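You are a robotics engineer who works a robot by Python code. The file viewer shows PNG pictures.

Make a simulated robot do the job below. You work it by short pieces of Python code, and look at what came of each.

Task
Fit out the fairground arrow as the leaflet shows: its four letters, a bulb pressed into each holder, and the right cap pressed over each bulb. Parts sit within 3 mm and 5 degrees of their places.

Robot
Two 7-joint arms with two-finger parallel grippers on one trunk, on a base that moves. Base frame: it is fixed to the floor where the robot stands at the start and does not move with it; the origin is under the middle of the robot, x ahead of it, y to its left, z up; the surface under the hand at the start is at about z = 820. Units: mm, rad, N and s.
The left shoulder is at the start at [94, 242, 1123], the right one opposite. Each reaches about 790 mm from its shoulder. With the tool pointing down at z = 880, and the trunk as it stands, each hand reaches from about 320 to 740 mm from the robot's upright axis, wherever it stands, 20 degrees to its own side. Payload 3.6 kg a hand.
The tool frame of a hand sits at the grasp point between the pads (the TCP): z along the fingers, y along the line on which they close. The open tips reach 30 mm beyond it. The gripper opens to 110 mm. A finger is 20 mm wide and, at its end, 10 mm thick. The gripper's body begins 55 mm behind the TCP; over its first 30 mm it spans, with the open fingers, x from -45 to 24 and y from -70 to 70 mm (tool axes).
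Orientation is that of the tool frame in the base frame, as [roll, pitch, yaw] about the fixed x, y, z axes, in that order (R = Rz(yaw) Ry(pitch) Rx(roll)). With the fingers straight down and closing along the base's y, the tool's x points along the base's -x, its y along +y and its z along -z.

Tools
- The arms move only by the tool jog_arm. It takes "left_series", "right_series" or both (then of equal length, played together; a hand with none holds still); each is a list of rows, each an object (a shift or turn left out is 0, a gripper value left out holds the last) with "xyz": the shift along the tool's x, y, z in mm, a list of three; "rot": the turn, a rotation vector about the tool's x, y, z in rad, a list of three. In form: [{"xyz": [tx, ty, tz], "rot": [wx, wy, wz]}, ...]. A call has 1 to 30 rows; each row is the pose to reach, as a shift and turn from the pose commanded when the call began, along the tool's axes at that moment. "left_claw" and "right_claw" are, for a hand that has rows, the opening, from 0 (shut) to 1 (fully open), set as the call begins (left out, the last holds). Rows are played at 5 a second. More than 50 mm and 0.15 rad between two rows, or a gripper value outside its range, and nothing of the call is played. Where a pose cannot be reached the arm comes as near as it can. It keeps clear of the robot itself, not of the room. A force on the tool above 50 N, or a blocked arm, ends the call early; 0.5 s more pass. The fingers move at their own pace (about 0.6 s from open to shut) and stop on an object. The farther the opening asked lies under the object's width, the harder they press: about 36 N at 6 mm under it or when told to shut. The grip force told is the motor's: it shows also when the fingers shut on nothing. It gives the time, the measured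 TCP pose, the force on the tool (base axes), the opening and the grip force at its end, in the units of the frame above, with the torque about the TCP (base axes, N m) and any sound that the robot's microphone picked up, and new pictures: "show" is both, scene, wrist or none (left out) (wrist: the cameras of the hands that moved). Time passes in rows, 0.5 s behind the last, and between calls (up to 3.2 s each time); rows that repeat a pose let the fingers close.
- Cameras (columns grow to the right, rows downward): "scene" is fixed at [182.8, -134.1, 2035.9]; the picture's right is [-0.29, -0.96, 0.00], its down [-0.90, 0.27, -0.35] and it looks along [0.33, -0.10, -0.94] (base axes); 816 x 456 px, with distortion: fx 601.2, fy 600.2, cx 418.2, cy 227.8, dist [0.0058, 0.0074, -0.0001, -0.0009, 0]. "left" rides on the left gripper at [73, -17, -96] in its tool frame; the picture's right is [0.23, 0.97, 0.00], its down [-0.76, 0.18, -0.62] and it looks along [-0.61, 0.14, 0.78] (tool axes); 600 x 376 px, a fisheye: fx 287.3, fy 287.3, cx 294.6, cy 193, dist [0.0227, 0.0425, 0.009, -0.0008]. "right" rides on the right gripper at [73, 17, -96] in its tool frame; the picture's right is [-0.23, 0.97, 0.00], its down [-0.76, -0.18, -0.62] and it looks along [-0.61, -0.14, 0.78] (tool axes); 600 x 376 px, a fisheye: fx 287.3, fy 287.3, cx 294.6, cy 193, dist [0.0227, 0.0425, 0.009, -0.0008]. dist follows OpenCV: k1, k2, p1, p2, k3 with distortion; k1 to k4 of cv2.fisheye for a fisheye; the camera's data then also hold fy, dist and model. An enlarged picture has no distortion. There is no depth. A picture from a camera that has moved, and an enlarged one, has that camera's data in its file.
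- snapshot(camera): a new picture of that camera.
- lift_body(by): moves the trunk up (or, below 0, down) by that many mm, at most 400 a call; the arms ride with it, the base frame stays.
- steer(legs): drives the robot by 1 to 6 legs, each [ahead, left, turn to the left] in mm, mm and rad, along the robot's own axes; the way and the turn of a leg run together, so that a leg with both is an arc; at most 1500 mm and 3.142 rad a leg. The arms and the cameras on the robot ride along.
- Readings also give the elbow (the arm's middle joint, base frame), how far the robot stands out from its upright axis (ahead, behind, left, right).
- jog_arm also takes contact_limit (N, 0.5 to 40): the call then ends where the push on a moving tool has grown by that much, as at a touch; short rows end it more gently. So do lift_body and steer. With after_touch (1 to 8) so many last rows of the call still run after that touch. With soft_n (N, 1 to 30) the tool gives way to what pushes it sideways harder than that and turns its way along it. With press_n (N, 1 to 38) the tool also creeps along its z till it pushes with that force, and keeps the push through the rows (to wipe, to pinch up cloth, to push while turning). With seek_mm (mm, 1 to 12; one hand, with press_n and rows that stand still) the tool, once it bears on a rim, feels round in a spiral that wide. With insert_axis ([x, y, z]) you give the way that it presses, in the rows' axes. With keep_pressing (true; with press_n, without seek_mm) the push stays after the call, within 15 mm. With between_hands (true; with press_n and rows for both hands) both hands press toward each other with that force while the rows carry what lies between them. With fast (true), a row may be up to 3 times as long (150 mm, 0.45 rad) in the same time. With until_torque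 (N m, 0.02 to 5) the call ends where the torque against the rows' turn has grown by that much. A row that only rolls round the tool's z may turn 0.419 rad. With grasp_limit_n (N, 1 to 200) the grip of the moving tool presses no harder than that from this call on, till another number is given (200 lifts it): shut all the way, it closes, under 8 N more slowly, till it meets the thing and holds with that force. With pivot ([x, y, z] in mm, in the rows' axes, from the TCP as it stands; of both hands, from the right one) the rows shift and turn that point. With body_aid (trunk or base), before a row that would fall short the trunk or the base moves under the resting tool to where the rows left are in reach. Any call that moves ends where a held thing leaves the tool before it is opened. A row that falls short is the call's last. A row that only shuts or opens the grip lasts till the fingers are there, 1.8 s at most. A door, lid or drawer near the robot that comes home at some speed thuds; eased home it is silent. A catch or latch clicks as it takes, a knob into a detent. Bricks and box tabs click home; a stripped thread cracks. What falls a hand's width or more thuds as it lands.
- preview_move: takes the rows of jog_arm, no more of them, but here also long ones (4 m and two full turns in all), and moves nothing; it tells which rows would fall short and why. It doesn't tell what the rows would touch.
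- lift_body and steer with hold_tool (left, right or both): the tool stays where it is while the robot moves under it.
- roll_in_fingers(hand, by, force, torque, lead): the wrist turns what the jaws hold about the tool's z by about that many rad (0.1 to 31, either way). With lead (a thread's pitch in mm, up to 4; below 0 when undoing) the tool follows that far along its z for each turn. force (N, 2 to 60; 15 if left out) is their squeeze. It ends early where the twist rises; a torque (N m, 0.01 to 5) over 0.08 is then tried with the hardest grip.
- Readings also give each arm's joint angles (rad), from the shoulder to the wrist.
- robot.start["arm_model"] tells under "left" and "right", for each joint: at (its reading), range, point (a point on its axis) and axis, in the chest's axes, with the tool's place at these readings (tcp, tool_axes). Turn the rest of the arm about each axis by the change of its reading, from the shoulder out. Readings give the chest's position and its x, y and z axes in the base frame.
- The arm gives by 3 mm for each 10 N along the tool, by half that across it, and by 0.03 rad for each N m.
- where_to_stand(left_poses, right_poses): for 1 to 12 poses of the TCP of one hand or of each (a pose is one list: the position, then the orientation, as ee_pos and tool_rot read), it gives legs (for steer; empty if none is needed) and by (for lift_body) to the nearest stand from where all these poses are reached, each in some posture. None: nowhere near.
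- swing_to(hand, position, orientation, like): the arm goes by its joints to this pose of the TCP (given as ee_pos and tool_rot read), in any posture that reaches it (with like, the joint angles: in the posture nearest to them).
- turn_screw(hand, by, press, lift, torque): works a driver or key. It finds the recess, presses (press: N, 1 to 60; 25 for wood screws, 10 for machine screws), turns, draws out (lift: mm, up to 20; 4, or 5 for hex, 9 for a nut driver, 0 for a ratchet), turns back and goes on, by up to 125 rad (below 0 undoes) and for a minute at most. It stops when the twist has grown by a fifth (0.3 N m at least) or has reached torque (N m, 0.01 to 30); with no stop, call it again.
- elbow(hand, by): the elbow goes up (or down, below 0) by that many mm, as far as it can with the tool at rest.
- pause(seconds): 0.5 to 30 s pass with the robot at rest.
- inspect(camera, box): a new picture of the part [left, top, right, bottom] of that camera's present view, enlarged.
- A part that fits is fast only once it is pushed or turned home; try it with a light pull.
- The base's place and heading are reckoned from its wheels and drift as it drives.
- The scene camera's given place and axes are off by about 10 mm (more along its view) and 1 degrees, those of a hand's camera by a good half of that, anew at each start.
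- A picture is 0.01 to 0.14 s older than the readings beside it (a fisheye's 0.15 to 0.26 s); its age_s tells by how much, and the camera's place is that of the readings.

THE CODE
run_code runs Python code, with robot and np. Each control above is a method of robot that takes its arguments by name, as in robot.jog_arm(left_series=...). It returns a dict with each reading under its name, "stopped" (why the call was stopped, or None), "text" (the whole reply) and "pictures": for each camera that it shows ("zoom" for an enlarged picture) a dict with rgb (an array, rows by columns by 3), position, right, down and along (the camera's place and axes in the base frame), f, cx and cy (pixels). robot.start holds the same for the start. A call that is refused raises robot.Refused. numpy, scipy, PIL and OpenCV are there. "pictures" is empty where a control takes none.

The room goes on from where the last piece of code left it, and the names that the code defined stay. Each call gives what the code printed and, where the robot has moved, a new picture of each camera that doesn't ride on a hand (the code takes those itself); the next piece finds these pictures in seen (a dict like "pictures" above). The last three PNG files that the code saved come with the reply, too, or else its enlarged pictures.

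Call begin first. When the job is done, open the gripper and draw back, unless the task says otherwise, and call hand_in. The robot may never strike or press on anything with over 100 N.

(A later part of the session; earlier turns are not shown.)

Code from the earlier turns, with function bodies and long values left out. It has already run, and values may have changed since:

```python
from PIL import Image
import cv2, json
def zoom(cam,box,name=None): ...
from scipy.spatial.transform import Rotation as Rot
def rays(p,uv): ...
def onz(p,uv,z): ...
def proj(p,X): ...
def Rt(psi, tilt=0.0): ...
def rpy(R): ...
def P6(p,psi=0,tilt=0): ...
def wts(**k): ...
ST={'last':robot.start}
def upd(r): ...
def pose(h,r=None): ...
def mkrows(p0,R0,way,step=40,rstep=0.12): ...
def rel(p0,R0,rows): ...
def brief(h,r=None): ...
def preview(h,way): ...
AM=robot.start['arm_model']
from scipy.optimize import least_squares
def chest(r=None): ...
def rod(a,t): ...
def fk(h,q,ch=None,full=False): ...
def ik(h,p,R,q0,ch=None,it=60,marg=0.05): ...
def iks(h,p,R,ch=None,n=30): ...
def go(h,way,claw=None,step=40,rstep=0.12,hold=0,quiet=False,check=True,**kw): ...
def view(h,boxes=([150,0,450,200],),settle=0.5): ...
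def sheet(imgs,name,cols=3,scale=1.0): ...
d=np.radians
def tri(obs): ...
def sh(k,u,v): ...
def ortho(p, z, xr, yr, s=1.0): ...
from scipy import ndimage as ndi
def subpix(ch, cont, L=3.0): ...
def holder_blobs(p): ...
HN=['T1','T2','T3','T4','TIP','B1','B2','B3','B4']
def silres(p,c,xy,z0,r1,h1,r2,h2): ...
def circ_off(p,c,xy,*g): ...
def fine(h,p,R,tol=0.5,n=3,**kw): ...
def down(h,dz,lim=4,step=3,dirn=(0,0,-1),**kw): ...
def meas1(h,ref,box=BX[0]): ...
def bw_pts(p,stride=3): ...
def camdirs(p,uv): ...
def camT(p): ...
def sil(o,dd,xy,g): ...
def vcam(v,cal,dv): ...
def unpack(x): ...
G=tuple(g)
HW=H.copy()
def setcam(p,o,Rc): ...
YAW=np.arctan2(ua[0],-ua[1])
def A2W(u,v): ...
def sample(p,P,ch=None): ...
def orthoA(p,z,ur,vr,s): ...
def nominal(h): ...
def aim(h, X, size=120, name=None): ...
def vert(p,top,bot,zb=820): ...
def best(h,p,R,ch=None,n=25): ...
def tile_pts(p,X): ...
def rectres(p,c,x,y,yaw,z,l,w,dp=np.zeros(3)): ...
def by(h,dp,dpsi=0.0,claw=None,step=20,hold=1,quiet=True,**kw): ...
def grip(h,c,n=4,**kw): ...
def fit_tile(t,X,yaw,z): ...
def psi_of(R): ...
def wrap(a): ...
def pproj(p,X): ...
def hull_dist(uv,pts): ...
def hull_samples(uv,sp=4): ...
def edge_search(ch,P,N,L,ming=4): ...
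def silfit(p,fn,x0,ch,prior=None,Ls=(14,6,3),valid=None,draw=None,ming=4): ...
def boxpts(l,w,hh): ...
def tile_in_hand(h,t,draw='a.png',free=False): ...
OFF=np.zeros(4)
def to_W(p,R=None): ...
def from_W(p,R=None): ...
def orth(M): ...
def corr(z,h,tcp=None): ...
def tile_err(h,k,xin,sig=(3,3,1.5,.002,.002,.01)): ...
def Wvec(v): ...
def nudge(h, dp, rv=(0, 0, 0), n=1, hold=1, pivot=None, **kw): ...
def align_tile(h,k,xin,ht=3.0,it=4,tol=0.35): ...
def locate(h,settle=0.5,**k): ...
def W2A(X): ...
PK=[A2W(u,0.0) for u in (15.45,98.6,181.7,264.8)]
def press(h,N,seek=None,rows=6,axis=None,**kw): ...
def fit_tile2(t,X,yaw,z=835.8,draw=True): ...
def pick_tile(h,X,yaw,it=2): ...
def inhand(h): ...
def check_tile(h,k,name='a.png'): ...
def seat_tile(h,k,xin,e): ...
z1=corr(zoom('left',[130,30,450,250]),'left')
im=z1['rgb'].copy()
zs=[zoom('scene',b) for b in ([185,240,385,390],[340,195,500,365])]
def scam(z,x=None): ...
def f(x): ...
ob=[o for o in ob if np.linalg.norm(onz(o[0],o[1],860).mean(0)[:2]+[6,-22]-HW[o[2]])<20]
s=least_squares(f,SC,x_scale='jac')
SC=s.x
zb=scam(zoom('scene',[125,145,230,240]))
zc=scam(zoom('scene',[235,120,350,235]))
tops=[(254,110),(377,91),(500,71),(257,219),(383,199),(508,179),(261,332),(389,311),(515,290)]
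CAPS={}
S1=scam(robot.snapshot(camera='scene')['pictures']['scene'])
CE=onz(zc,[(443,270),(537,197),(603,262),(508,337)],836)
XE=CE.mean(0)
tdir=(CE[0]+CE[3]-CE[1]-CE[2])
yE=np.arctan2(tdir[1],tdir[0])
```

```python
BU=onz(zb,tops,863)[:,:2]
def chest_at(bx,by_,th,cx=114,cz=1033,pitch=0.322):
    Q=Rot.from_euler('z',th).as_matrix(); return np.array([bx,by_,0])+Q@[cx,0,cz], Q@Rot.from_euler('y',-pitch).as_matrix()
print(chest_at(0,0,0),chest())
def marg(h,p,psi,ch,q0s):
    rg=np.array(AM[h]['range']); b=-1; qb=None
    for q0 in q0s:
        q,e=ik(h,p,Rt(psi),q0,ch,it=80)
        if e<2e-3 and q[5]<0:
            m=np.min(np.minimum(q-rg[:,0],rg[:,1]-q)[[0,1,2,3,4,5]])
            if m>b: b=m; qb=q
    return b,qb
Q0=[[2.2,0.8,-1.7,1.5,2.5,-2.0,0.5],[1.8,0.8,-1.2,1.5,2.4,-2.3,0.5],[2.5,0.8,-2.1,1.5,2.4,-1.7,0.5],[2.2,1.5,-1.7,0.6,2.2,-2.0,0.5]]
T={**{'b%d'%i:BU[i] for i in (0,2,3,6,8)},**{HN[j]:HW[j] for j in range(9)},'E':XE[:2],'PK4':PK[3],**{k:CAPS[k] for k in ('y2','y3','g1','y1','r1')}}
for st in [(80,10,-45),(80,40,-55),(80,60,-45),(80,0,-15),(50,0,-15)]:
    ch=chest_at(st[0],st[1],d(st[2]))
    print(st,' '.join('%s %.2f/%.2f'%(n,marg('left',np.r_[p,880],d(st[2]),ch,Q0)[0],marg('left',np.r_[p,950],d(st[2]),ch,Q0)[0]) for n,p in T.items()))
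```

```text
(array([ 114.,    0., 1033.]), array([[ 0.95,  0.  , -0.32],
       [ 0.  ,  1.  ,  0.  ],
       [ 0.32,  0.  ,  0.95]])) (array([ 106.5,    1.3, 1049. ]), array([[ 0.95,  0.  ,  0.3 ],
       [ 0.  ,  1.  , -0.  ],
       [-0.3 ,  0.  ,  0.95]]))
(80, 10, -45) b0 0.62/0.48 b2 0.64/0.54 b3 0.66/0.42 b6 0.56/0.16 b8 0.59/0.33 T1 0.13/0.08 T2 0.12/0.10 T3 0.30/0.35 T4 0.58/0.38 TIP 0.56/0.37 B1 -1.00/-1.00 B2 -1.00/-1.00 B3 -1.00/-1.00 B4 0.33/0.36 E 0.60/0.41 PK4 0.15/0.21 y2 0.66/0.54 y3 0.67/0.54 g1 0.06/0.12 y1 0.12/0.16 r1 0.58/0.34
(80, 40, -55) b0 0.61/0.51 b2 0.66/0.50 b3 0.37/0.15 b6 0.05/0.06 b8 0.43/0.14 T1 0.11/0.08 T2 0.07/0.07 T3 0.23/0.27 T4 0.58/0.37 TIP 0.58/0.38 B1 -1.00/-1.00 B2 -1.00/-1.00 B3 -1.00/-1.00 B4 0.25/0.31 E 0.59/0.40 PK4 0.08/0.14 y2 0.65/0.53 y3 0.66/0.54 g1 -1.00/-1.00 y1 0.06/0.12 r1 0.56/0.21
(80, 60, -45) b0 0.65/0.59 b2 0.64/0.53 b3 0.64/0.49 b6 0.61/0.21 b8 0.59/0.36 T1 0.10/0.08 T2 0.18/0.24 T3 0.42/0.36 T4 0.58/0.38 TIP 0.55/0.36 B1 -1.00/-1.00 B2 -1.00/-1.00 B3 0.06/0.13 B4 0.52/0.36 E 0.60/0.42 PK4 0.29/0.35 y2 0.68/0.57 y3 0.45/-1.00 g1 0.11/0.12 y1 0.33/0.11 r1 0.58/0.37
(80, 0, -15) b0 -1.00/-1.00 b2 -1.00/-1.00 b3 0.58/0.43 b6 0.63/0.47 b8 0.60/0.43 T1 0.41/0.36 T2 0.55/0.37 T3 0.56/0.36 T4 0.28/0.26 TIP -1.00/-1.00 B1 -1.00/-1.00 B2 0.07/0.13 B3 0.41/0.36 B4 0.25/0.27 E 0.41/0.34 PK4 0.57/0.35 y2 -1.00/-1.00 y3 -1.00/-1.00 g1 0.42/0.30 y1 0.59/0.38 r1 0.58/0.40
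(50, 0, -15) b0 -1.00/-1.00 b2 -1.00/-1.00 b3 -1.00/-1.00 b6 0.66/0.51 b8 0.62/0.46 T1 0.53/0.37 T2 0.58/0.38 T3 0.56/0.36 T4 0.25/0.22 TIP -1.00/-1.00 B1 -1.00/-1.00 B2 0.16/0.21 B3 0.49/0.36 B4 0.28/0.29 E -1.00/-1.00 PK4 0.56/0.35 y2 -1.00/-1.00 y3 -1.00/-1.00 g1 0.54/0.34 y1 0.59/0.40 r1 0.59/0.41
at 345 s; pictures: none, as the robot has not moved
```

```python
def chest_at(bx,by_,th,cx=114,cz=1033,pitch=0.322):
    Q=Rot.from_euler('z',th).as_matrix(); return np.array([bx,by_,0])+Q@[cx,0,cz], Q@Rot.from_euler('y',pitch).as_matrix()
for st in [(80,10,-40),(80,50,-45),(80,70,-40),(80,100,-40),(80,0,-15),(40,0,-15),(80,100,-15)]:
    ch=chest_at(st[0],st[1],d(st[2]))
    print(st,' '.join('%s %.2f/%.2f'%(n,marg('left',np.r_[p,880],d(st[2]),ch,Q0)[0],marg('left',np.r_[p,950],d(st[2]),ch,Q0)[0]) for n,p in T.items()))
```

```text
(80, 10, -40) b0 0.57/0.39 b2 0.65/0.50 b3 0.65/0.48 b6 0.59/0.33 b8 0.56/0.34 T1 0.15/0.05 T2 0.18/0.17 T3 0.38/0.31 T4 0.55/0.35 TIP 0.56/0.38 B1 -1.00/-1.00 B2 -1.00/-1.00 B3 -1.00/0.08 B4 0.43/0.32 E 0.59/0.39 PK4 0.24/0.30 y2 0.69/0.52 y3 0.53/0.29 g1 0.30/0.08 y1 0.54/0.19 r1 0.55/0.33
(80, 50, -45) b0 0.67/0.55 b2 0.65/0.50 b3 0.62/0.40 b6 0.58/0.34 b8 0.56/0.30 T1 0.11/0.05 T2 0.17/0.15 T3 0.40/0.31 T4 0.56/0.35 TIP 0.56/0.38 B1 -1.00/-1.00 B2 -1.00/-1.00 B3 -1.00/0.11 B4 0.48/0.32 E 0.59/0.39 PK4 0.27/0.31 y2 0.68/0.50 y3 0.52/0.27 g1 0.24/0.06 y1 0.51/0.17 r1 0.55/0.32
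(80, 70, -40) b0 0.65/0.54 b2 0.65/0.49 b3 0.64/0.46 b6 0.58/0.35 b8 0.56/0.36 T1 0.14/0.05 T2 0.26/0.27 T3 0.54/0.33 T4 0.57/0.38 TIP 0.44/0.41 B1 -1.00/-1.00 B2 -1.00/-1.00 B3 0.19/0.26 B4 0.55/0.34 E 0.61/0.43 PK4 0.42/0.32 y2 0.38/-1.00 y3 -1.00/-1.00 g1 0.20/0.05 y1 0.50/0.16 r1 0.55/0.35
(80, 100, -40) b0 0.65/0.53 b2 0.66/0.48 b3 0.63/0.45 b6 0.57/0.36 b8 0.56/0.36 T1 0.16/0.09 T2 0.32/0.30 T3 0.55/0.33 T4 0.58/0.39 TIP 0.31/0.27 B1 -1.00/-1.00 B2 -1.00/-1.00 B3 0.29/0.31 B4 0.55/0.35 E 0.63/0.45 PK4 0.53/0.32 y2 -1.00/-1.00 y3 -1.00/-1.00 g1 0.17/0.06 y1 0.48/0.16 r1 0.56/0.35
(80, 0, -15) b0 -1.00/-1.00 b2 -1.00/-1.00 b3 0.57/0.37 b6 0.65/0.47 b8 0.62/0.44 T1 0.41/0.31 T2 0.55/0.32 T3 0.55/0.36 T4 0.29/0.26 TIP -1.00/-1.00 B1 -1.00/-1.00 B2 0.07/0.15 B3 0.42/0.32 B4 0.27/0.28 E 0.40/0.32 PK4 0.55/0.34 y2 -1.00/-1.00 y3 -1.00/-1.00 g1 0.42/0.25 y1 0.55/0.35 r1 0.59/0.40
(40, 0, -15) b0 -1.00/-1.00 b2 -1.00/-1.00 b3 -1.00/-1.00 b6 0.69/0.53 b8 0.69/0.52 T1 0.55/0.33 T2 0.55/0.34 T3 0.56/0.38 T4 0.23/0.19 TIP -1.00/-1.00 B1 -1.00/0.09 B2 0.19/0.26 B3 0.52/0.33 B4 0.31/0.30 E -1.00/-1.00 PK4 0.55/0.35 y2 -1.00/-1.00 y3 -1.00/-1.00 g1 0.54/0.31 y1 0.57/0.37 r1 0.63/0.45
(80, 100, -15) b0 -1.00/-1.00 b2 -1.00/-1.00 b3 0.55/0.34 b6 0.64/0.46 b8 0.63/0.45 T1 0.53/0.32 T2 0.55/0.35 T3 0.41/0.38 T4 -1.00/-1.00 TIP -1.00/-1.00 B1 -1.00/0.11 B2 0.36/0.32 B3 0.37/0.35 B4 -1.00/-1.00 E -1.00/-1.00 PK4 0.33/0.32 y2 -1.00/-1.00 y3 -1.00/-1.00 g1 0.40/0.31 y1 0.55/0.34 r1 0.61/0.42
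at 345 s; pictures: none, as the robot has not moved
```

```python
def base(): return np.array(ST['last']['robot x, y, heading'],float)
def drive_to(x,y,th,turn_first=False,lim=15):
    # target in the arrow-fixed frame
    tx,ty,_=from_W([x,y,0]); tth=th-OFF[3]; b=base(); dth=wrap(tth-b[2]); legs=[]
    a=tth if turn_first else b[2]
    dx,dy=tx-b[0],ty-b[1]; leg=[float(dx*np.cos(a)+dy*np.sin(a)),float(-dx*np.sin(a)+dy*np.cos(a)),0.0]
    if np.hypot(dx,dy)>5: legs.append(leg)
    if abs(dth)>0.01: legs.insert(0 if turn_first else len(legs),[0.,0.,float(dth)])
    if not legs: return
    r=upd(robot.steer(legs=legs,**({'contact_limit':lim} if lim else {}))); b=base(); print('base',b[:2],np.degrees(b[2]),'stop',r['stopped'],'chest',r['chest position'])
    return r
def goW(h,way,**k):
    if isinstance(way,tuple): way=[way]
    return go(h,[from_W(p,R) for p,R in way],**k)
def poseW(h): return to_W(*pose(h))
def relocate(h):
    global OFF
    pw,Rw=locate(h,sig=(30,30,2,.003,.003,.05),thr0=20)
    p0,R0=pose(h); yaw=Rot.from_matrix(Rw@R0.T).as_rotvec()[2]
    if ST['loc']['rms']<0.25 and ST['loc']['n']>200:
        OFF=np.r_[(pw-Rot.from_euler('z',yaw).as_matrix()@p0)[:2],0,yaw]
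    else: print('RELOCATE DOUBTFUL')
    print('  OFF',OFF[:2],np.degrees(OFF[3])); return pw,Rw
go('right',[([400,-400,1000],Rt(d(20)))])
go('left',[([470,330,990],Rt(d(-30)))])
drive_to(75,80,d(-42))
brief('left'); brief('right')
```

```text
right p [ 399.8 -399.8 1003.3] psi 19.5 zax [0.0, -0.007, -1.0] F [0.0, 0.7, -0.4] w 63.5 gf 0.1 stop None
left p [470.7 327.  991.4] psi -29.9 zax [0.001, -0.001, -1.0] F [0.3, -0.5, 0.3] w 109.9 gf 0.1 stop None
base [74.  82.2] -42.055102162602424 stop None chest [154.2, 7.2, 1049.8]
left p [643.3   9.1 991.7] psi -72.1 zax [0.0, -0.002, -1.0] F [-0.1, 0.1, -0.2] w 109.9 gf 0.1 stop None
right p [ 103.2 -483.3 1002.8] psi -22.2 zax [-0.002, -0.002, -1.0] F [-0.1, 0.2, 0.5] w 63.5 gf 0.0 stop None
at 357 s; pictures: scene
```

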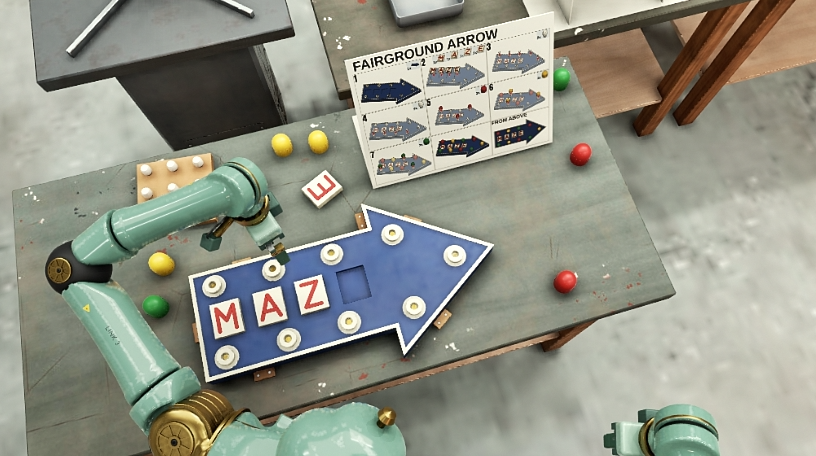

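```python
relocate('left')
goW('left',[([765,-100,960],Rt(d(-65))),([770,-110,920],Rt(d(-65)))],claw=0.68,step=30)
xE=pick_tile('left',from_W(XE)[:2],yE-np.pi-OFF[3])
```

```text
locate left p [642.62   7.61 992.52] corr [-0.78 -1.69  0.82] [ 0.09 -0.03 -0.  ] rms 0.12 sd [0.08 0.07 0.07] {'T1': 157, 'T2': 244, 'T3': 161, 'T4': 16, 'B2': 112, 'B3': 65, 'B4': 18}
  OFF [-0.78 -1.69] -5.8546680673540506e-05
left p [ 770.8 -108.1  919.7] psi -64.8 zax [0.002, 0.006, -1.0] F [0.2, 0.3, -0.2] w 75.0 gf 0.1 stop None
tile [ 769.95 -108.39  837.61] yaw -64.31 med 0.15 n 263 dp [-0.85 -0.29  0.  ] dpsi 0.52
tile [ 770.56 -108.69  836.32] yaw -64.41 med 0.13 n 304 dp [0.26 0.71 0.  ] dpsi 0.03
left p [ 769.8 -108.9  858.6] psi -64.4 zax [-0.002, 0.002, -1.0] F [0.0, 0.8, 0.5] w 75.0 gf 0.0 stop None
in tool [ 0.89  0.34 21.91] dpsi 0.01
at 364 s; pictures: scene, a.png
```

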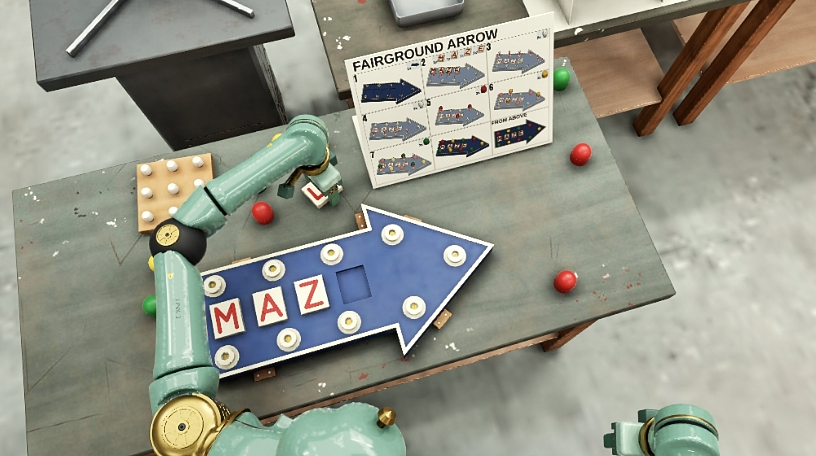

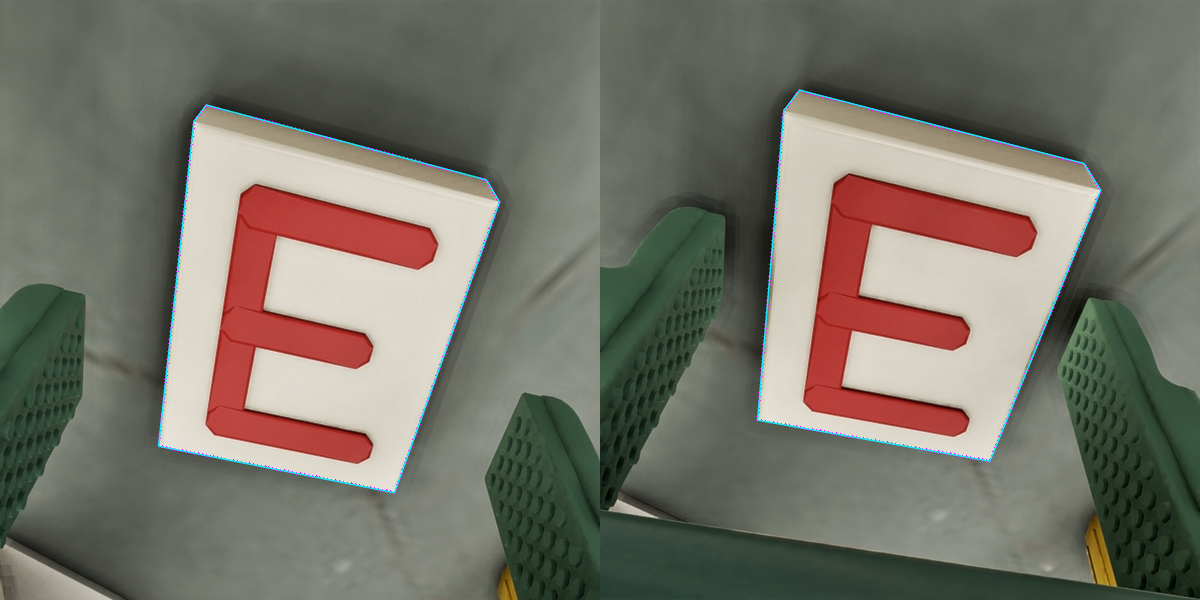

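```python
grip('left',0.0,5)
nudge('left',[0,0,15],n=3); nudge('left',[0,0,80],n=4)
TIH=inhand('left')
goW('left',[([640,-100,955],Rt(d(-100))),(np.r_[PK[3],945],Rt(YAW-np.pi)),(np.r_[PK[3],920],Rt(YAW-np.pi))],step=25,rstep=0.1); print(ST['last']['left_joint angles'])
TIH=inhand('left')
e=align_tile('left',3,TIH,ht=2.5,it=4,tol=0.45)
if seat_tile('left',3,TIH,e): check_tile('left',3)
```

```text
left p [ 770.4 -107.7  858.4] psi -64.4 zax [-0.002, 0.002, -1.0] F [0.5, -1.7, 2.3] w 55.0 gf 35.8 stop None
in hand [ 0.77 -0.24 22.36] [-0.11 -0.15 -0.02] 0.09 290
left p [ 535.3 -114.6  919.5] psi 179.3 zax [-0.0, -0.005, -1.0] F [-0.4, 0.1, -0.6] w 55.0 gf 35.7 stop None
[1.784, 0.719, -1.246, 2.053, 2.489, -2.318, -0.239]
in hand [ 0.81 -0.24 22.26] [-0.18 -0.   -0.04] 0.08 284
  locate left p [ 535.13 -116.44  920.46] corr [0.32 0.25 0.56] [ 0.01 -0.12 -0.1 ] rms 0.11 sd [0.04 0.03 0.03] {'T2': 93, 'T3': 442, 'T4': 124, 'TIP': 74, 'B2': 57, 'B3': 12, 'B4': 10}
  tile to pocket [-0.53 -1.2 ] height 23.2 dpsi -0.14 tilt [ 0.11 -0.43]
  locate left p [ 536.03 -117.74  899.88] corr [ 0.01 -0.24  1.08] [ 0.02 -0.16  0.  ] rms 0.13 sd [0.03 0.03 0.03] {'T2': 50, 'T3': 481, 'T4': 145, 'TIP': 70, 'B2': 58, 'B3': 27, 'B4': 9}
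  tile to pocket [-1.54 -0.25] height 2.6 dpsi -0.13 tilt [0.27 0.1 ]
  locate left p [ 534.76 -118.15  899.45] corr [1.24 0.84 0.95] [ 0.04 -0.09 -0.05] rms 0.12 sd [0.03 0.03 0.03] {'T2': 28, 'T3': 478, 'T4': 148, 'TIP': 70, 'B2': 56, 'B3': 26, 'B4': 10}
  tile to pocket [-0.22  0.16] height 2.2 dpsi 0.38 tilt [0.21 0.12]
  locate left p [ 534.96 -117.78  899.16] corr [1.25 0.81 0.86] [-0.   -0.26 -0.11] rms 0.12 sd [0.03 0.03 0.03] {'T2': 39, 'T3': 479, 'T4': 149, 'TIP': 68, 'B2': 56, 'B3': 22, 'B4': 10}
  tile to pocket [-0.42 -0.23] height 1.9 dpsi -0.13 tilt [0.2  0.14]
left p [ 536.8 -117.4  896.2] psi 179.1 zax [0.001, 0.004, -1.0] F [0.6, -0.6, 1.0] w 55.0 gf 35.7 stop stopped in row 5 (left hand): the force on the tool changed by as much as was asked; the commanded pose now lies on the row's line, as far along as the tool got
  locate left p [ 535.53 -118.75  897.39] corr [-0.48  0.35  1.19] [-0.03 -0.19 -0.07] rms 0.12 sd [0.03 0.03 0.03] {'T2': 20, 'T3': 485, 'T4': 148, 'TIP': 66, 'B2': 52, 'B3': 25, 'B4': 9}
  tile to pocket [-1.02  0.76] height 0.1 dpsi -0.06 tilt [0.25 0.11]
left p [ 535.8 -118.4  893. ] psi 179.0 zax [0.002, 0.002, -1.0] F [-1.3, 0.8, 1.2] w 55.0 gf 35.6 stop stopped in row 6 (left hand): it sank and bears again, or is held from two sides; the commanded pose is now the measured one
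   > left joints allow a turn about the tool's z of: [3.142, -4.189]
   > the left tool went since the first touch: [0.2, -0.4, -5.4]
  locate left p [ 535.72 -119.25  891.87] corr [ 0.7   0.85 -1.13] [ 0.02 -0.04  0.06] rms 0.09 sd [0.03 0.03 0.03] {'T3': 499, 'T4': 156, 'TIP': 62, 'B2': 53, 'B3': 27, 'B4': 8}
  tile to pocket [-1.15  1.37] height -5.4 dpsi -0.07 tilt [ 0.15 -0.07]
left p [ 535.4 -117.3  892.6] psi 179.1 zax [0.006, 0.0, -1.0] F [0.3, -0.2, 0.1] w 63.8 gf 0.0 stop None
  locate left p [ 536.42 -119.67  957.28] corr [ 0.2   2.12 -0.62] [-0.05 -0.03 -0.02] rms 0.12 sd [0.06 0.04 0.03] {'T2': 147, 'T3': 372, 'T4': 182, 'TIP': 63, 'B1': 22, 'B2': 52, 'B3': 141}
tile 3 off [ 1.1 -1.1] top z 870.5 rot [ 0.03  0.26 -0.05] rms 0.04
at 389 s; pictures: scene, a.png
```

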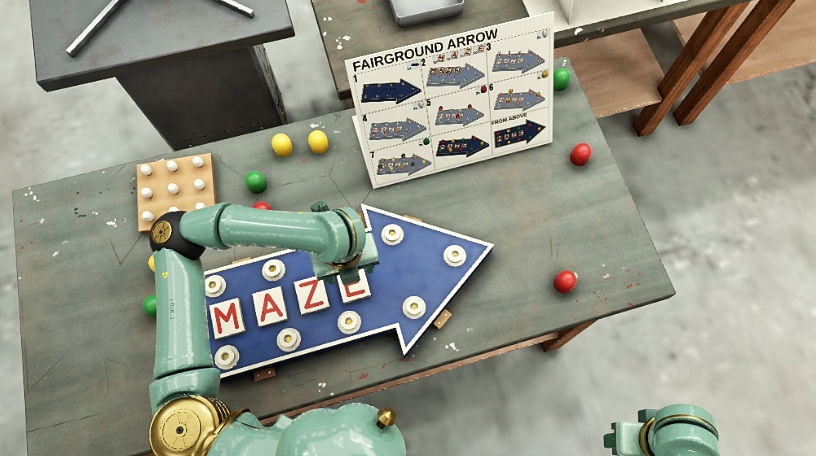

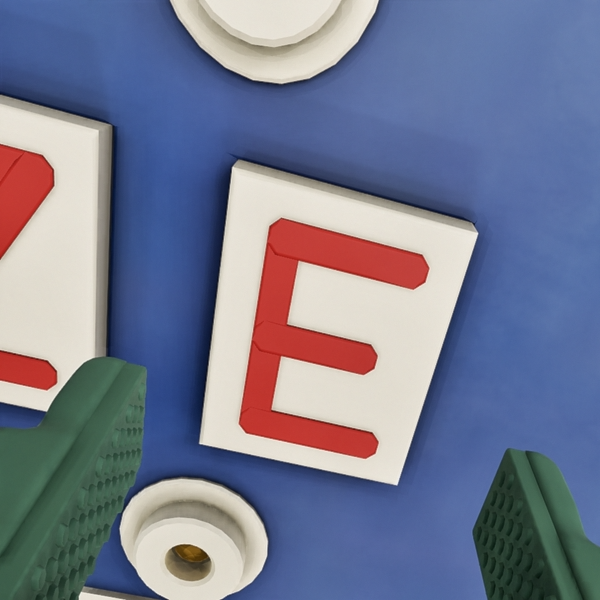

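```python
grip('left',0.0)
goW('left',[(np.r_[PK[3],908],Rt(YAW-np.pi))],step=20)
r=down('left',12,lim=4,step=1.5); pw,_=locate('left')
r=press('left',18,rows=12); pw,_=locate('left',settle=0)
nudge('left',[0,0,12],n=2); nudge('left',[0,0,45],n=3,left_claw=0.6)
check_tile('left',3); check_tile('left',2,'b.png')
```

```text
left p [ 537.1 -119.8  957.9] psi 179.1 zax [0.006, 0.0, -1.0] F [-0.1, 0.0, 0.2] w 0.2 gf 24.0 stop None
left p [ 535.  -114.   905.7] psi 179.1 zax [-0.006, 0.005, -1.0] F [0.4, -0.8, -0.1] w 0.2 gf 24.4 stop None
left p [ 534.5 -112.7  901.2] psi 179.0 zax [-0.004, 0.003, -1.0] F [-0.6, -1.0, 1.8] w 0.2 gf 24.8 stop stopped in row 8 (left hand): the force on the tool changed by as much as was asked; the commanded pose now lies on the row's line, as far along as the tool got
  locate left p [ 534.94 -114.8   901.38] corr [ 1.22 -0.41  0.18] [ 0.06 -0.17 -0.01] rms 0.13 sd [0.03 0.03 0.03] {'T2': 47, 'T3': 476, 'T4': 147, 'TIP': 65, 'B2': 59, 'B3': 53, 'B4': 39}
left p [ 534.4 -112.5  901.2] psi 179.0 zax [-0.0, -0.006, -1.0] F [-1.2, -1.7, 19.0] w 0.2 gf 24.7 stop None
   > left joints allow a turn about the tool's z of: [3.142, -4.189]
  locate left p [ 534.77 -114.59  901.26] corr [ 1.15 -0.4   0.06] [ 0.19 -0.15 -0.01] rms 0.13 sd [0.03 0.03 0.03] {'T2': 59, 'T3': 476, 'T4': 145, 'TIP': 68, 'B2': 55, 'B3': 42, 'B4': 37}
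  locate left p [ 536.08 -114.56  951.04] corr [1.67 1.03 0.94] [-0.02 -0.08 -0.02] rms 0.12 sd [0.06 0.04 0.03] {'T2': 154, 'T3': 388, 'T4': 156, 'TIP': 64, 'B1': 20, 'B2': 52, 'B3': 153}
tile 3 off [ 1.17 -0.95] top z 870.4 rot [-0.05  0.3   0.06] rms 0.13
  locate left p [ 536.02 -114.55  950.85] corr [1.7  1.04 0.75] [-0.02 -0.08 -0.04] rms 0.12 sd [0.05 0.04 0.03] {'T2': 154, 'T3': 388, 'T4': 138, 'TIP': 62, 'B1': 22, 'B2': 52, 'B3': 155}
tile 2 off [-2.37  3.1 ] top z 856.0 rot [21.11 -1.79 -0.53] rms 7.74
at 400 s; pictures: scene, a.png, b.png
```

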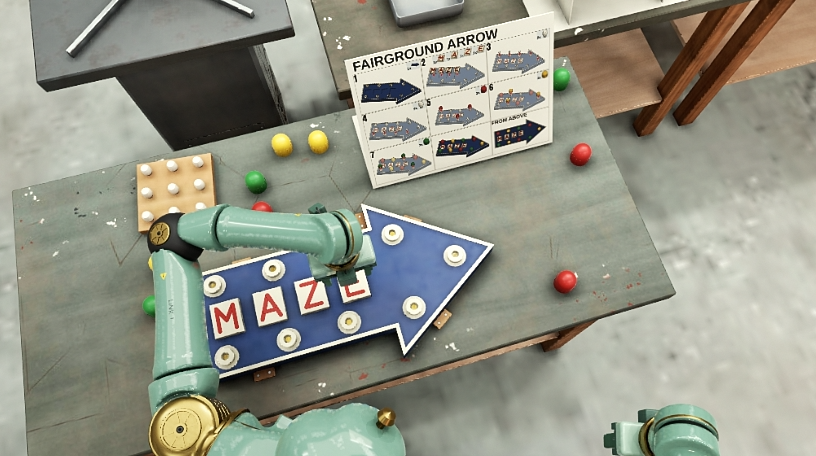

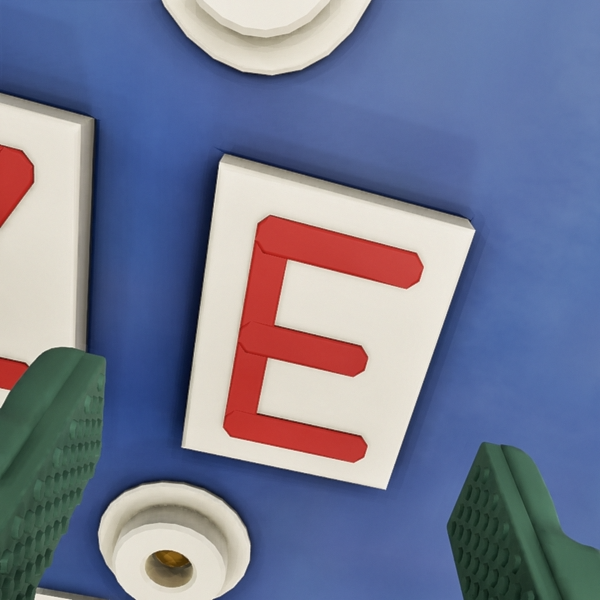

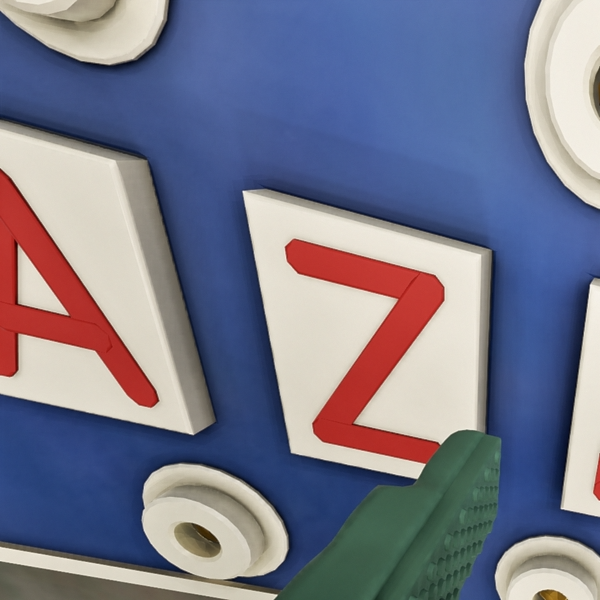

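```python
goW('left',[([640,-60,970],Rt(d(-110))),([800,170,960],Rt(d(-20)))],claw=1)
VB=[]
for p,psi in [([810,180,925],-7),([850,200,925],-90),([840,170,925],-150),([830,150,925],50)]:
    try: goW('left',(p,Rt(d(psi))),quiet=True,step=25)
    except RuntimeError as e: print(psi,str(e)[:150]); continue
    upd(robot.pause(seconds=.5)); z=aim('left',from_W([848,187,850]),220); VB.append(corr(z,'left',poseW('left')))
sheet([z['rgb'] for z in VB],'a.png',2); print(ST['last']['left_joint angles'])
```

```text
left p [799.6 172.2 961. ] psi -19.9 zax [0.002, -0.003, -1.0] F [0.2, 0.1, 0.5] w 110.0 gf 0.2 stop None
50 PREVIEW: left hand would fall short: row 21, 22, 23, 24 (row 21: joint 6, 7 at its end (1 is at the shoulder); short by 1.0 mm and 0.07 rad; another p
[1.962, 1.325, -1.459, 1.278, 2.321, -2.218, -1.148]
at 413 s; pictures: scene, a.png
```

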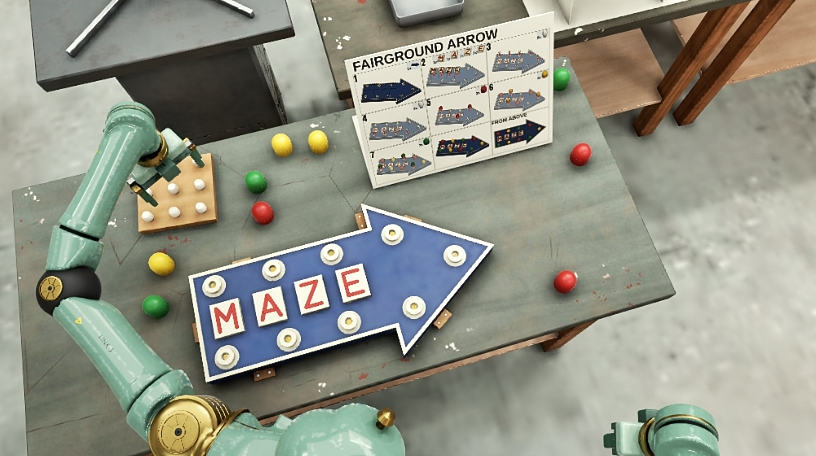

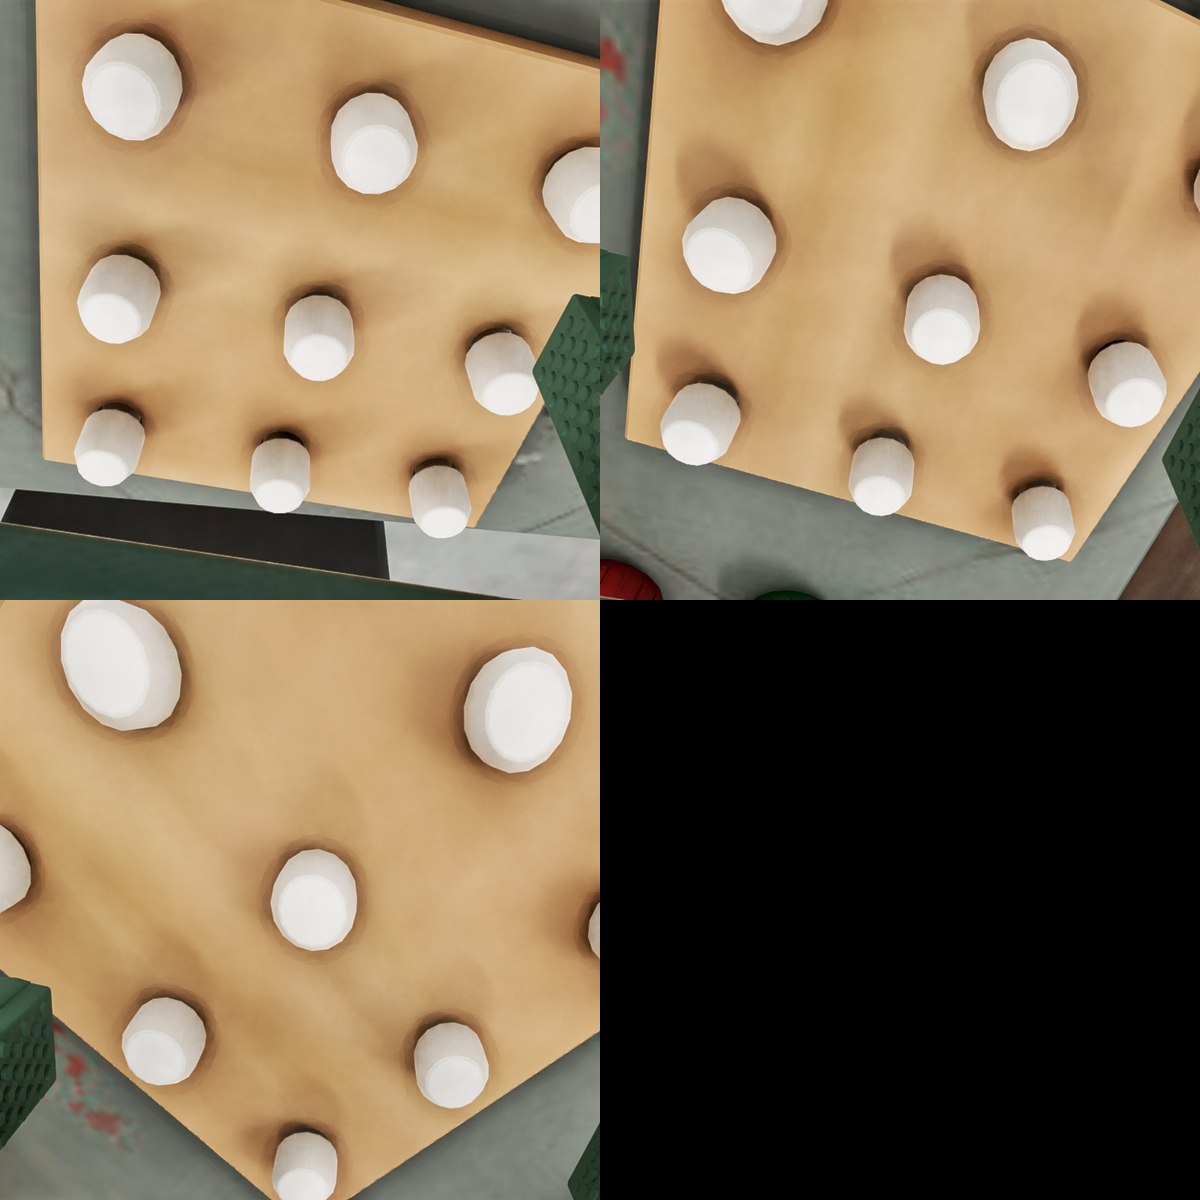

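```python
goW('left',[([760,190,960],Rt(d(-60))),([720,195,925],Rt(d(-7),d(25)))],step=25); upd(robot.pause(seconds=.5))
z=aim('left',from_W([810,192,850]),170); VB.append(corr(z,'left',poseW('left')))
ang=np.linspace(0,2*np.pi,36,endpoint=False); CS=np.c_[np.cos(ang),np.sin(ang)]
def lathe(prof): return np.concatenate([np.c_[CS*r,np.full(len(CS),z)] for r,z in prof])
def white_blobs(p):
    im=p['rgb'].astype(np.float32); r,g,b=im[...,0],im[...,1],im[...,2]
    m=ndi.binary_opening((b>0.8*r)&(r>130)&(r>=g-3),iterations=2); lab,n=ndi.label(m); out=[]
    for i,sl in enumerate(ndi.find_objects(lab)):
        mm=lab==i+1
        if mm.sum()<1200 or sl[0].start<3 or sl[1].start<3 or sl[0].stop>597 or sl[1].stop>597: continue
        cs=cv2.findContours(mm.astype(np.uint8),cv2.RETR_EXTERNAL,cv2.CHAIN_APPROX_NONE)[0][0][:,0,:]
        if cv2.contourArea(cs)/cv2.contourArea(cv2.convexHull(cs))<0.96: continue
        out.append(subpix(b,cs)[::4])
    return out
ob=[]
for k,p in enumerate(VB):
    for c in white_blobs(p):
        X=onz(p,c,852).mean(0)[:2]; j=np.argmin(np.linalg.norm(BU-X,axis=1))
        if np.linalg.norm(BU[j]-X)<15: ob.append((k,c,j))
print([(k,j) for k,c,j in ob])
def f(x):
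    r,z1,z2,rt,z3=x[:5]; B=x[5:23].reshape(9,2); dp=x[23:].reshape(-1,3); L=lathe([(r,z1),(r,z2),(rt,z3)])
    out=[hull_dist(pproj(VB[k],L+np.r_[B[j],0]-dp[k]),c)/1.0 for k,c,j in ob]
    return np.concatenate(out+[dp.ravel()/0.8,(B-BU).ravel()/30])
s=least_squares(f,np.r_[10,842,856,7,862,BU.ravel(),np.zeros(3*len(VB))],loss='soft_l1',x_scale='jac'); x=s.x
print(x[:5],np.std(s.fun)); print(x[5:23].reshape(9,2).T, x[23:]); BUW=x[5:23].reshape(9,2); BS=x[:5]
sheet([VB[-1]['rgb']],'a.png',1,1.5)
```

```text
left p [720.1 195.4 922.8] psi -6.8 zax [0.424, -0.051, -0.904] F [0.0, 0.3, -0.2] w 110.0 gf 0.0 stop None
[(0, np.int64(8)), (0, np.int64(7)), (0, np.int64(5)), (0, np.int64(4)), (1, np.int64(3)), (1, np.int64(7)), (1, np.int64(4)), (1, np.int64(1)), (1, np.int64(8)), (1, np.int64(5)), (1, np.int64(2)), (2, np.int64(1)), (2, np.int64(4)), (2, np.int64(7)), (2, np.int64(5)), (3, np.int64(8)), (3, np.int64(7))]
[  9.72 844.55 854.78   7.61 859.42] 2.2847292596683966
[[911.57 909.04 902.79 860.63 854.57 848.31 803.37 800.05 793.67]
 [236.29 185.77 131.19 246.58 192.14 137.56 249.03 198.47 144.11]] [-0.01  0.56  0.15 -0.04 -0.71 -0.2   0.2  -0.72  0.14 -0.17  0.88 -0.09]
at 418 s; pictures: scene, a.png
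```

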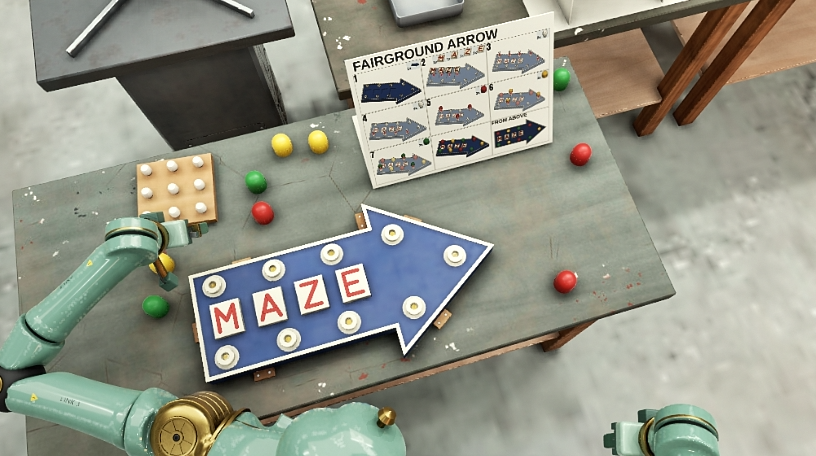

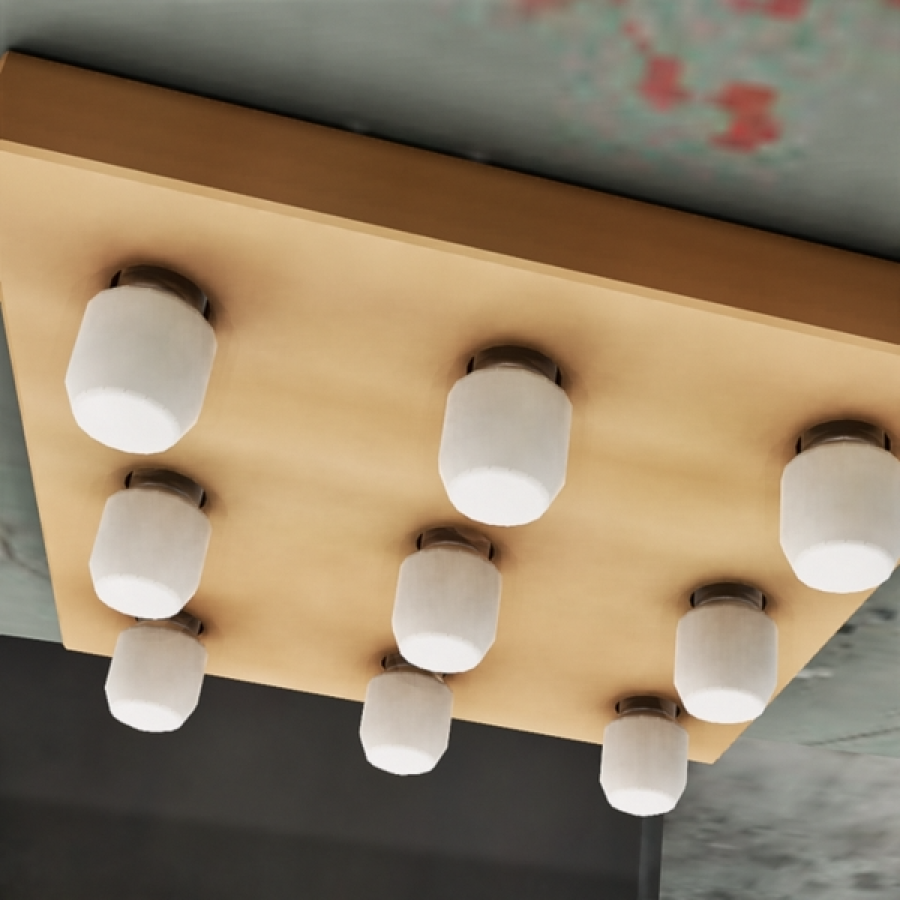

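```python
gi=np.array([[i//3,i%3] for i in range(9)],float); good=[1,2,4,5,7,8]
M_=np.linalg.lstsq(np.c_[gi[good],np.ones(6)],BUW[good],rcond=None)[0]; BUG=np.c_[gi,np.ones(9)]@M_; print(M_,BUG.T)
# head shape from the slanted view
p=VB[-1]; res=[]
for j in (8,7):
    fn=lambda x: lathe([(x[7],x[8]),(x[2],x[3]),(x[2],x[4]),(x[5],x[6])])+np.r_[x[:2],0]
    x,e,n=silfit(p,fn,[*BUG[j],9.8,844.5,854.8,7.6,859.4,7,841],p['rgb'][...,2].astype(np.float32),prior=np.array([.5,.5,1,2,2,1,1,1,2]),Ls=(8,4,3),draw=True); print(x,e,n)
HEAD=[(9.85,-14.8),(9.85,-4.6),(7.6,0)]
def fit_bulb(h,X,zt=859.4,size=110):
    t=aim(h,np.r_[X[:2],zt-7],size)
    cs=white_blobs(t); X0=np.array(X[:2],float)
    if cs:
        cc=[onz(t,c,zt-7.5).mean(0)[:2] for c in cs]; k=np.argmin([np.linalg.norm(c-X0) for c in cc])
        if np.linalg.norm(cc[k]-X0)<15: X0=cc[k]
    L=lathe(HEAD)
    x,e,n=silfit(t,lambda x:L+x,np.r_[X0,zt],t['rgb'][...,2].astype(np.float32),prior=np.array([5,5,.15]),Ls=(12,6,3),draw=True)
    return x,e,n,t
def pick_bulb(h,j,psi=-7):
    X=from_W(np.r_[BUG[j],0])
    for zt in (None,886):
        if zt: go(h,(np.r_[X[:2],zt+12],pose(h)[1]),step=15,hold=1,quiet=True)
        upd(robot.pause(seconds=.5)); x,e,n,t=fit_bulb(h,X); X=x; p,R=pose(h)
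        print('bulb',x,'med %.2f n %d'%(e,n),'dp',x[:2]-p[:2])
    go(h,(np.r_[X[:2],886],Rt(psi_of(R))),step=10,hold=1,quiet=True)
    down(h,12,lim=4,step=3)
    upd(robot.pause(seconds=.5)); x,e,n,t2=fit_bulb(h,X,size=150); p,R=pose(h); it=R.T@(x-p); print('top in tool',it)
    if abs(it[1])>1.2 or abs(it[0])>2 or abs(it[2]-14.5)>1.5:
        nudge(h,Rot.from_euler('z',OFF[3]).as_matrix()@R@(it-[0,0,14.5]))
        upd(robot.pause(seconds=.5)); x,e,n,t2=fit_bulb(h,X,size=150); p,R=pose(h); it=R.T@(x-p); print('top in tool',it)
    ST['dbg']=[t['dbg'],t2['dbg']]
goW('left',[([800,210,945],Rt(d(-7))),(np.r_[BUG[0],925],Rt(d(-7)))],claw=0.33,step=25)
pick_bulb('left',0)
sheet([VB[-1]['dbg']]+ST['dbg'],'a.png',3,0.8)
```

```text
[[-54.52   6.41]
 [ -6.3  -54.51]
 [915.38 240.23]] [[915.38 909.08 902.78 860.85 854.55 848.26 806.33 800.03 793.73]
 [240.23 185.72 131.21 246.64 192.13 137.62 253.04 198.54 144.03]]
[793.55 143.4    9.68 842.92 855.08   7.42 859.84   7.   841.  ] 0.07954219864313927 85
[800.03 197.67   9.7  842.89 854.94   7.45 859.75   7.   841.  ] 0.11844343591606332 80
left p [917.6 239.4 922.2] psi -6.9 zax [-0.004, -0.005, -1.0] F [-0.3, 0.5, -0.5] w 35.8 gf 0.1 stop None
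bulb [915.78 241.16 858.97] med 0.97 n 149 dp [-2.12  1.96]
bulb [915.36 242.13 859.41] med 1.25 n 170 dp [ 0.66 -0.67]
left p [916.6 243.2 875.5] psi -7.0 zax [-0.002, -0.0, -1.0] F [-0.5, -0.2, -0.2] w 35.8 gf 0.1 stop None
top in tool [ 0.32 -0.49 16.22]
top in tool [ 0.13 -0.42 14.09]
at 426 s; pictures: scene, a.png
```

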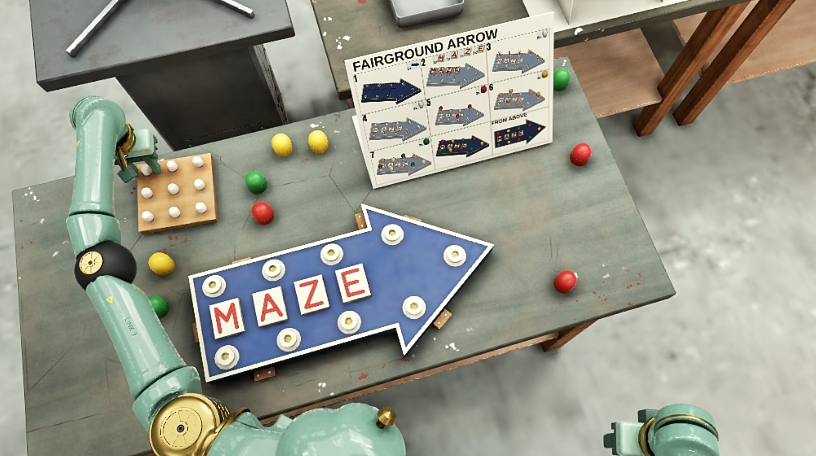

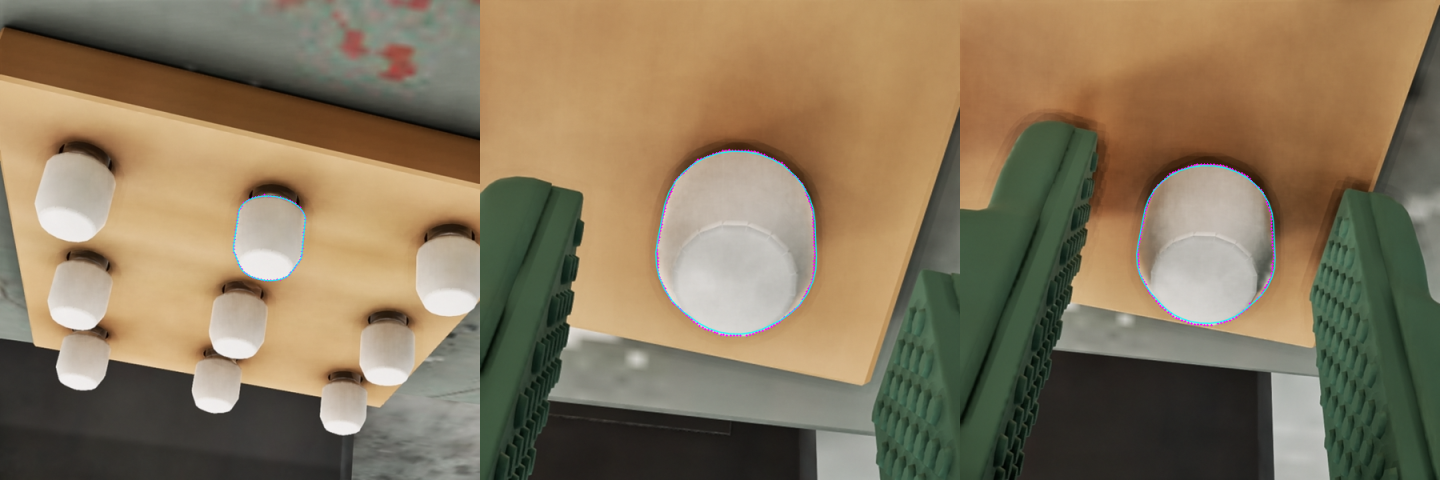

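```python
HEAD=[(9.7,-16.9),(9.7,-4.8),(7.45,0)]
nudge('left',[0,0,1.5])
grip('left',0.0,5)
r=down('left',24,lim=8,step=3,dirn=(0,0,1))
nudge('left',[0,0,45],n=3); upd(robot.pause(seconds=.5)); brief('left')
p,R=pose('left'); t=aim('left',p+R@[0,0,30],110,'a.png')
```

```text
left p [916.2 243.  874.3] psi -7.0 zax [-0.002, -0.0, -1.0] F [-0.1, 0.5, -0.2] w 18.2 gf 35.6 stop None
left p [915.1 243.3 897.5] psi -7.0 zax [-0.002, -0.0, -1.0] F [0.5, 0.3, 0.3] w 18.2 gf 36.6 stop None
left p [914.7 242.  942.9] psi -7.0 zax [-0.002, -0.0, -1.0] F [-0.2, -0.6, 0.1] w 18.2 gf 36.0 stop None
at 432 s; pictures: scene, a.png
```

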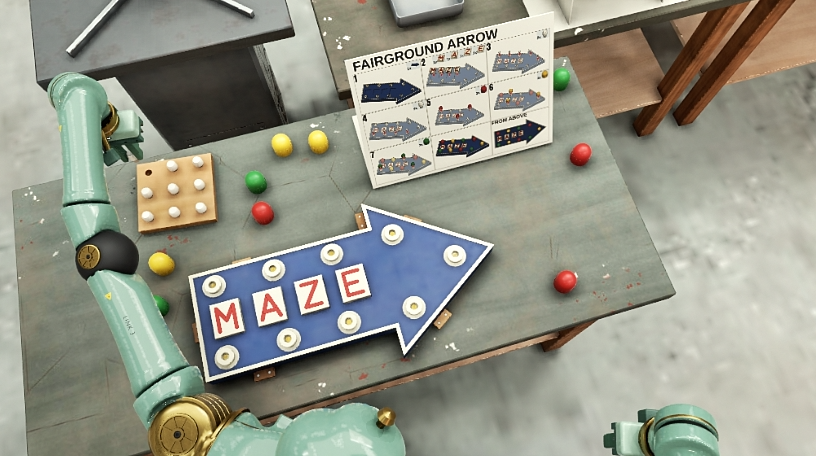

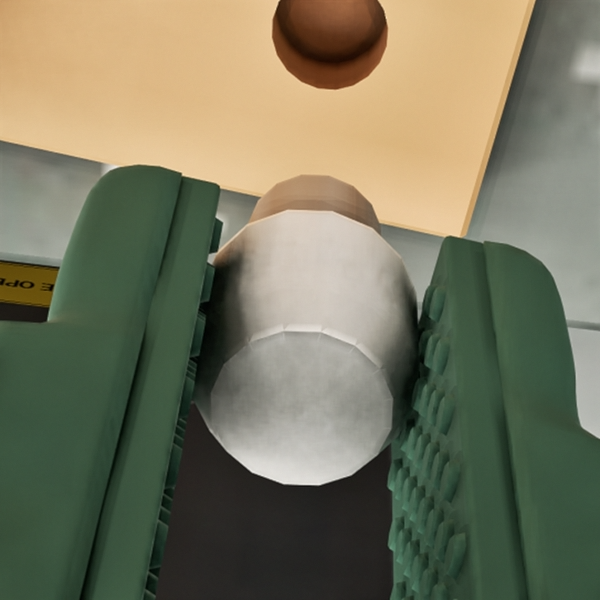

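```python
goW('left',[([760,80,960],Rt(d(-15))),(np.r_[HW[2],945],Rt(d(-15)))],step=30)
upd(robot.pause(seconds=.5)); p,R=pose('left'); t=aim('left',p+R@[0,0,30],110)
def notgreen(t):
    im=cv2.GaussianBlur(t['rgb'],(0,0),1.5).astype(float); gm=(im[...,1]>im[...,0]+5)&(im[...,1]>im[...,2]+2); gm=ndi.binary_dilation(ndi.binary_opening(gm,iterations=2),iterations=10)
    return lambda E,N: ~gm[np.clip(E[:,1].astype(int),0,599),np.clip(E[:,0].astype(int),0,599)]
Image.fromarray(t['rgb']).save('a.png')
z=aim('left',p+R@[0,0,45],220,'b.png')
```

```text
left p [610.3 -92.8 943. ] psi -14.9 zax [0.004, 0.001, -1.0] F [-0.2, 0.3, 0.4] w 18.2 gf 35.9 stop None
at 436 s; pictures: scene, a.png, b.png
```

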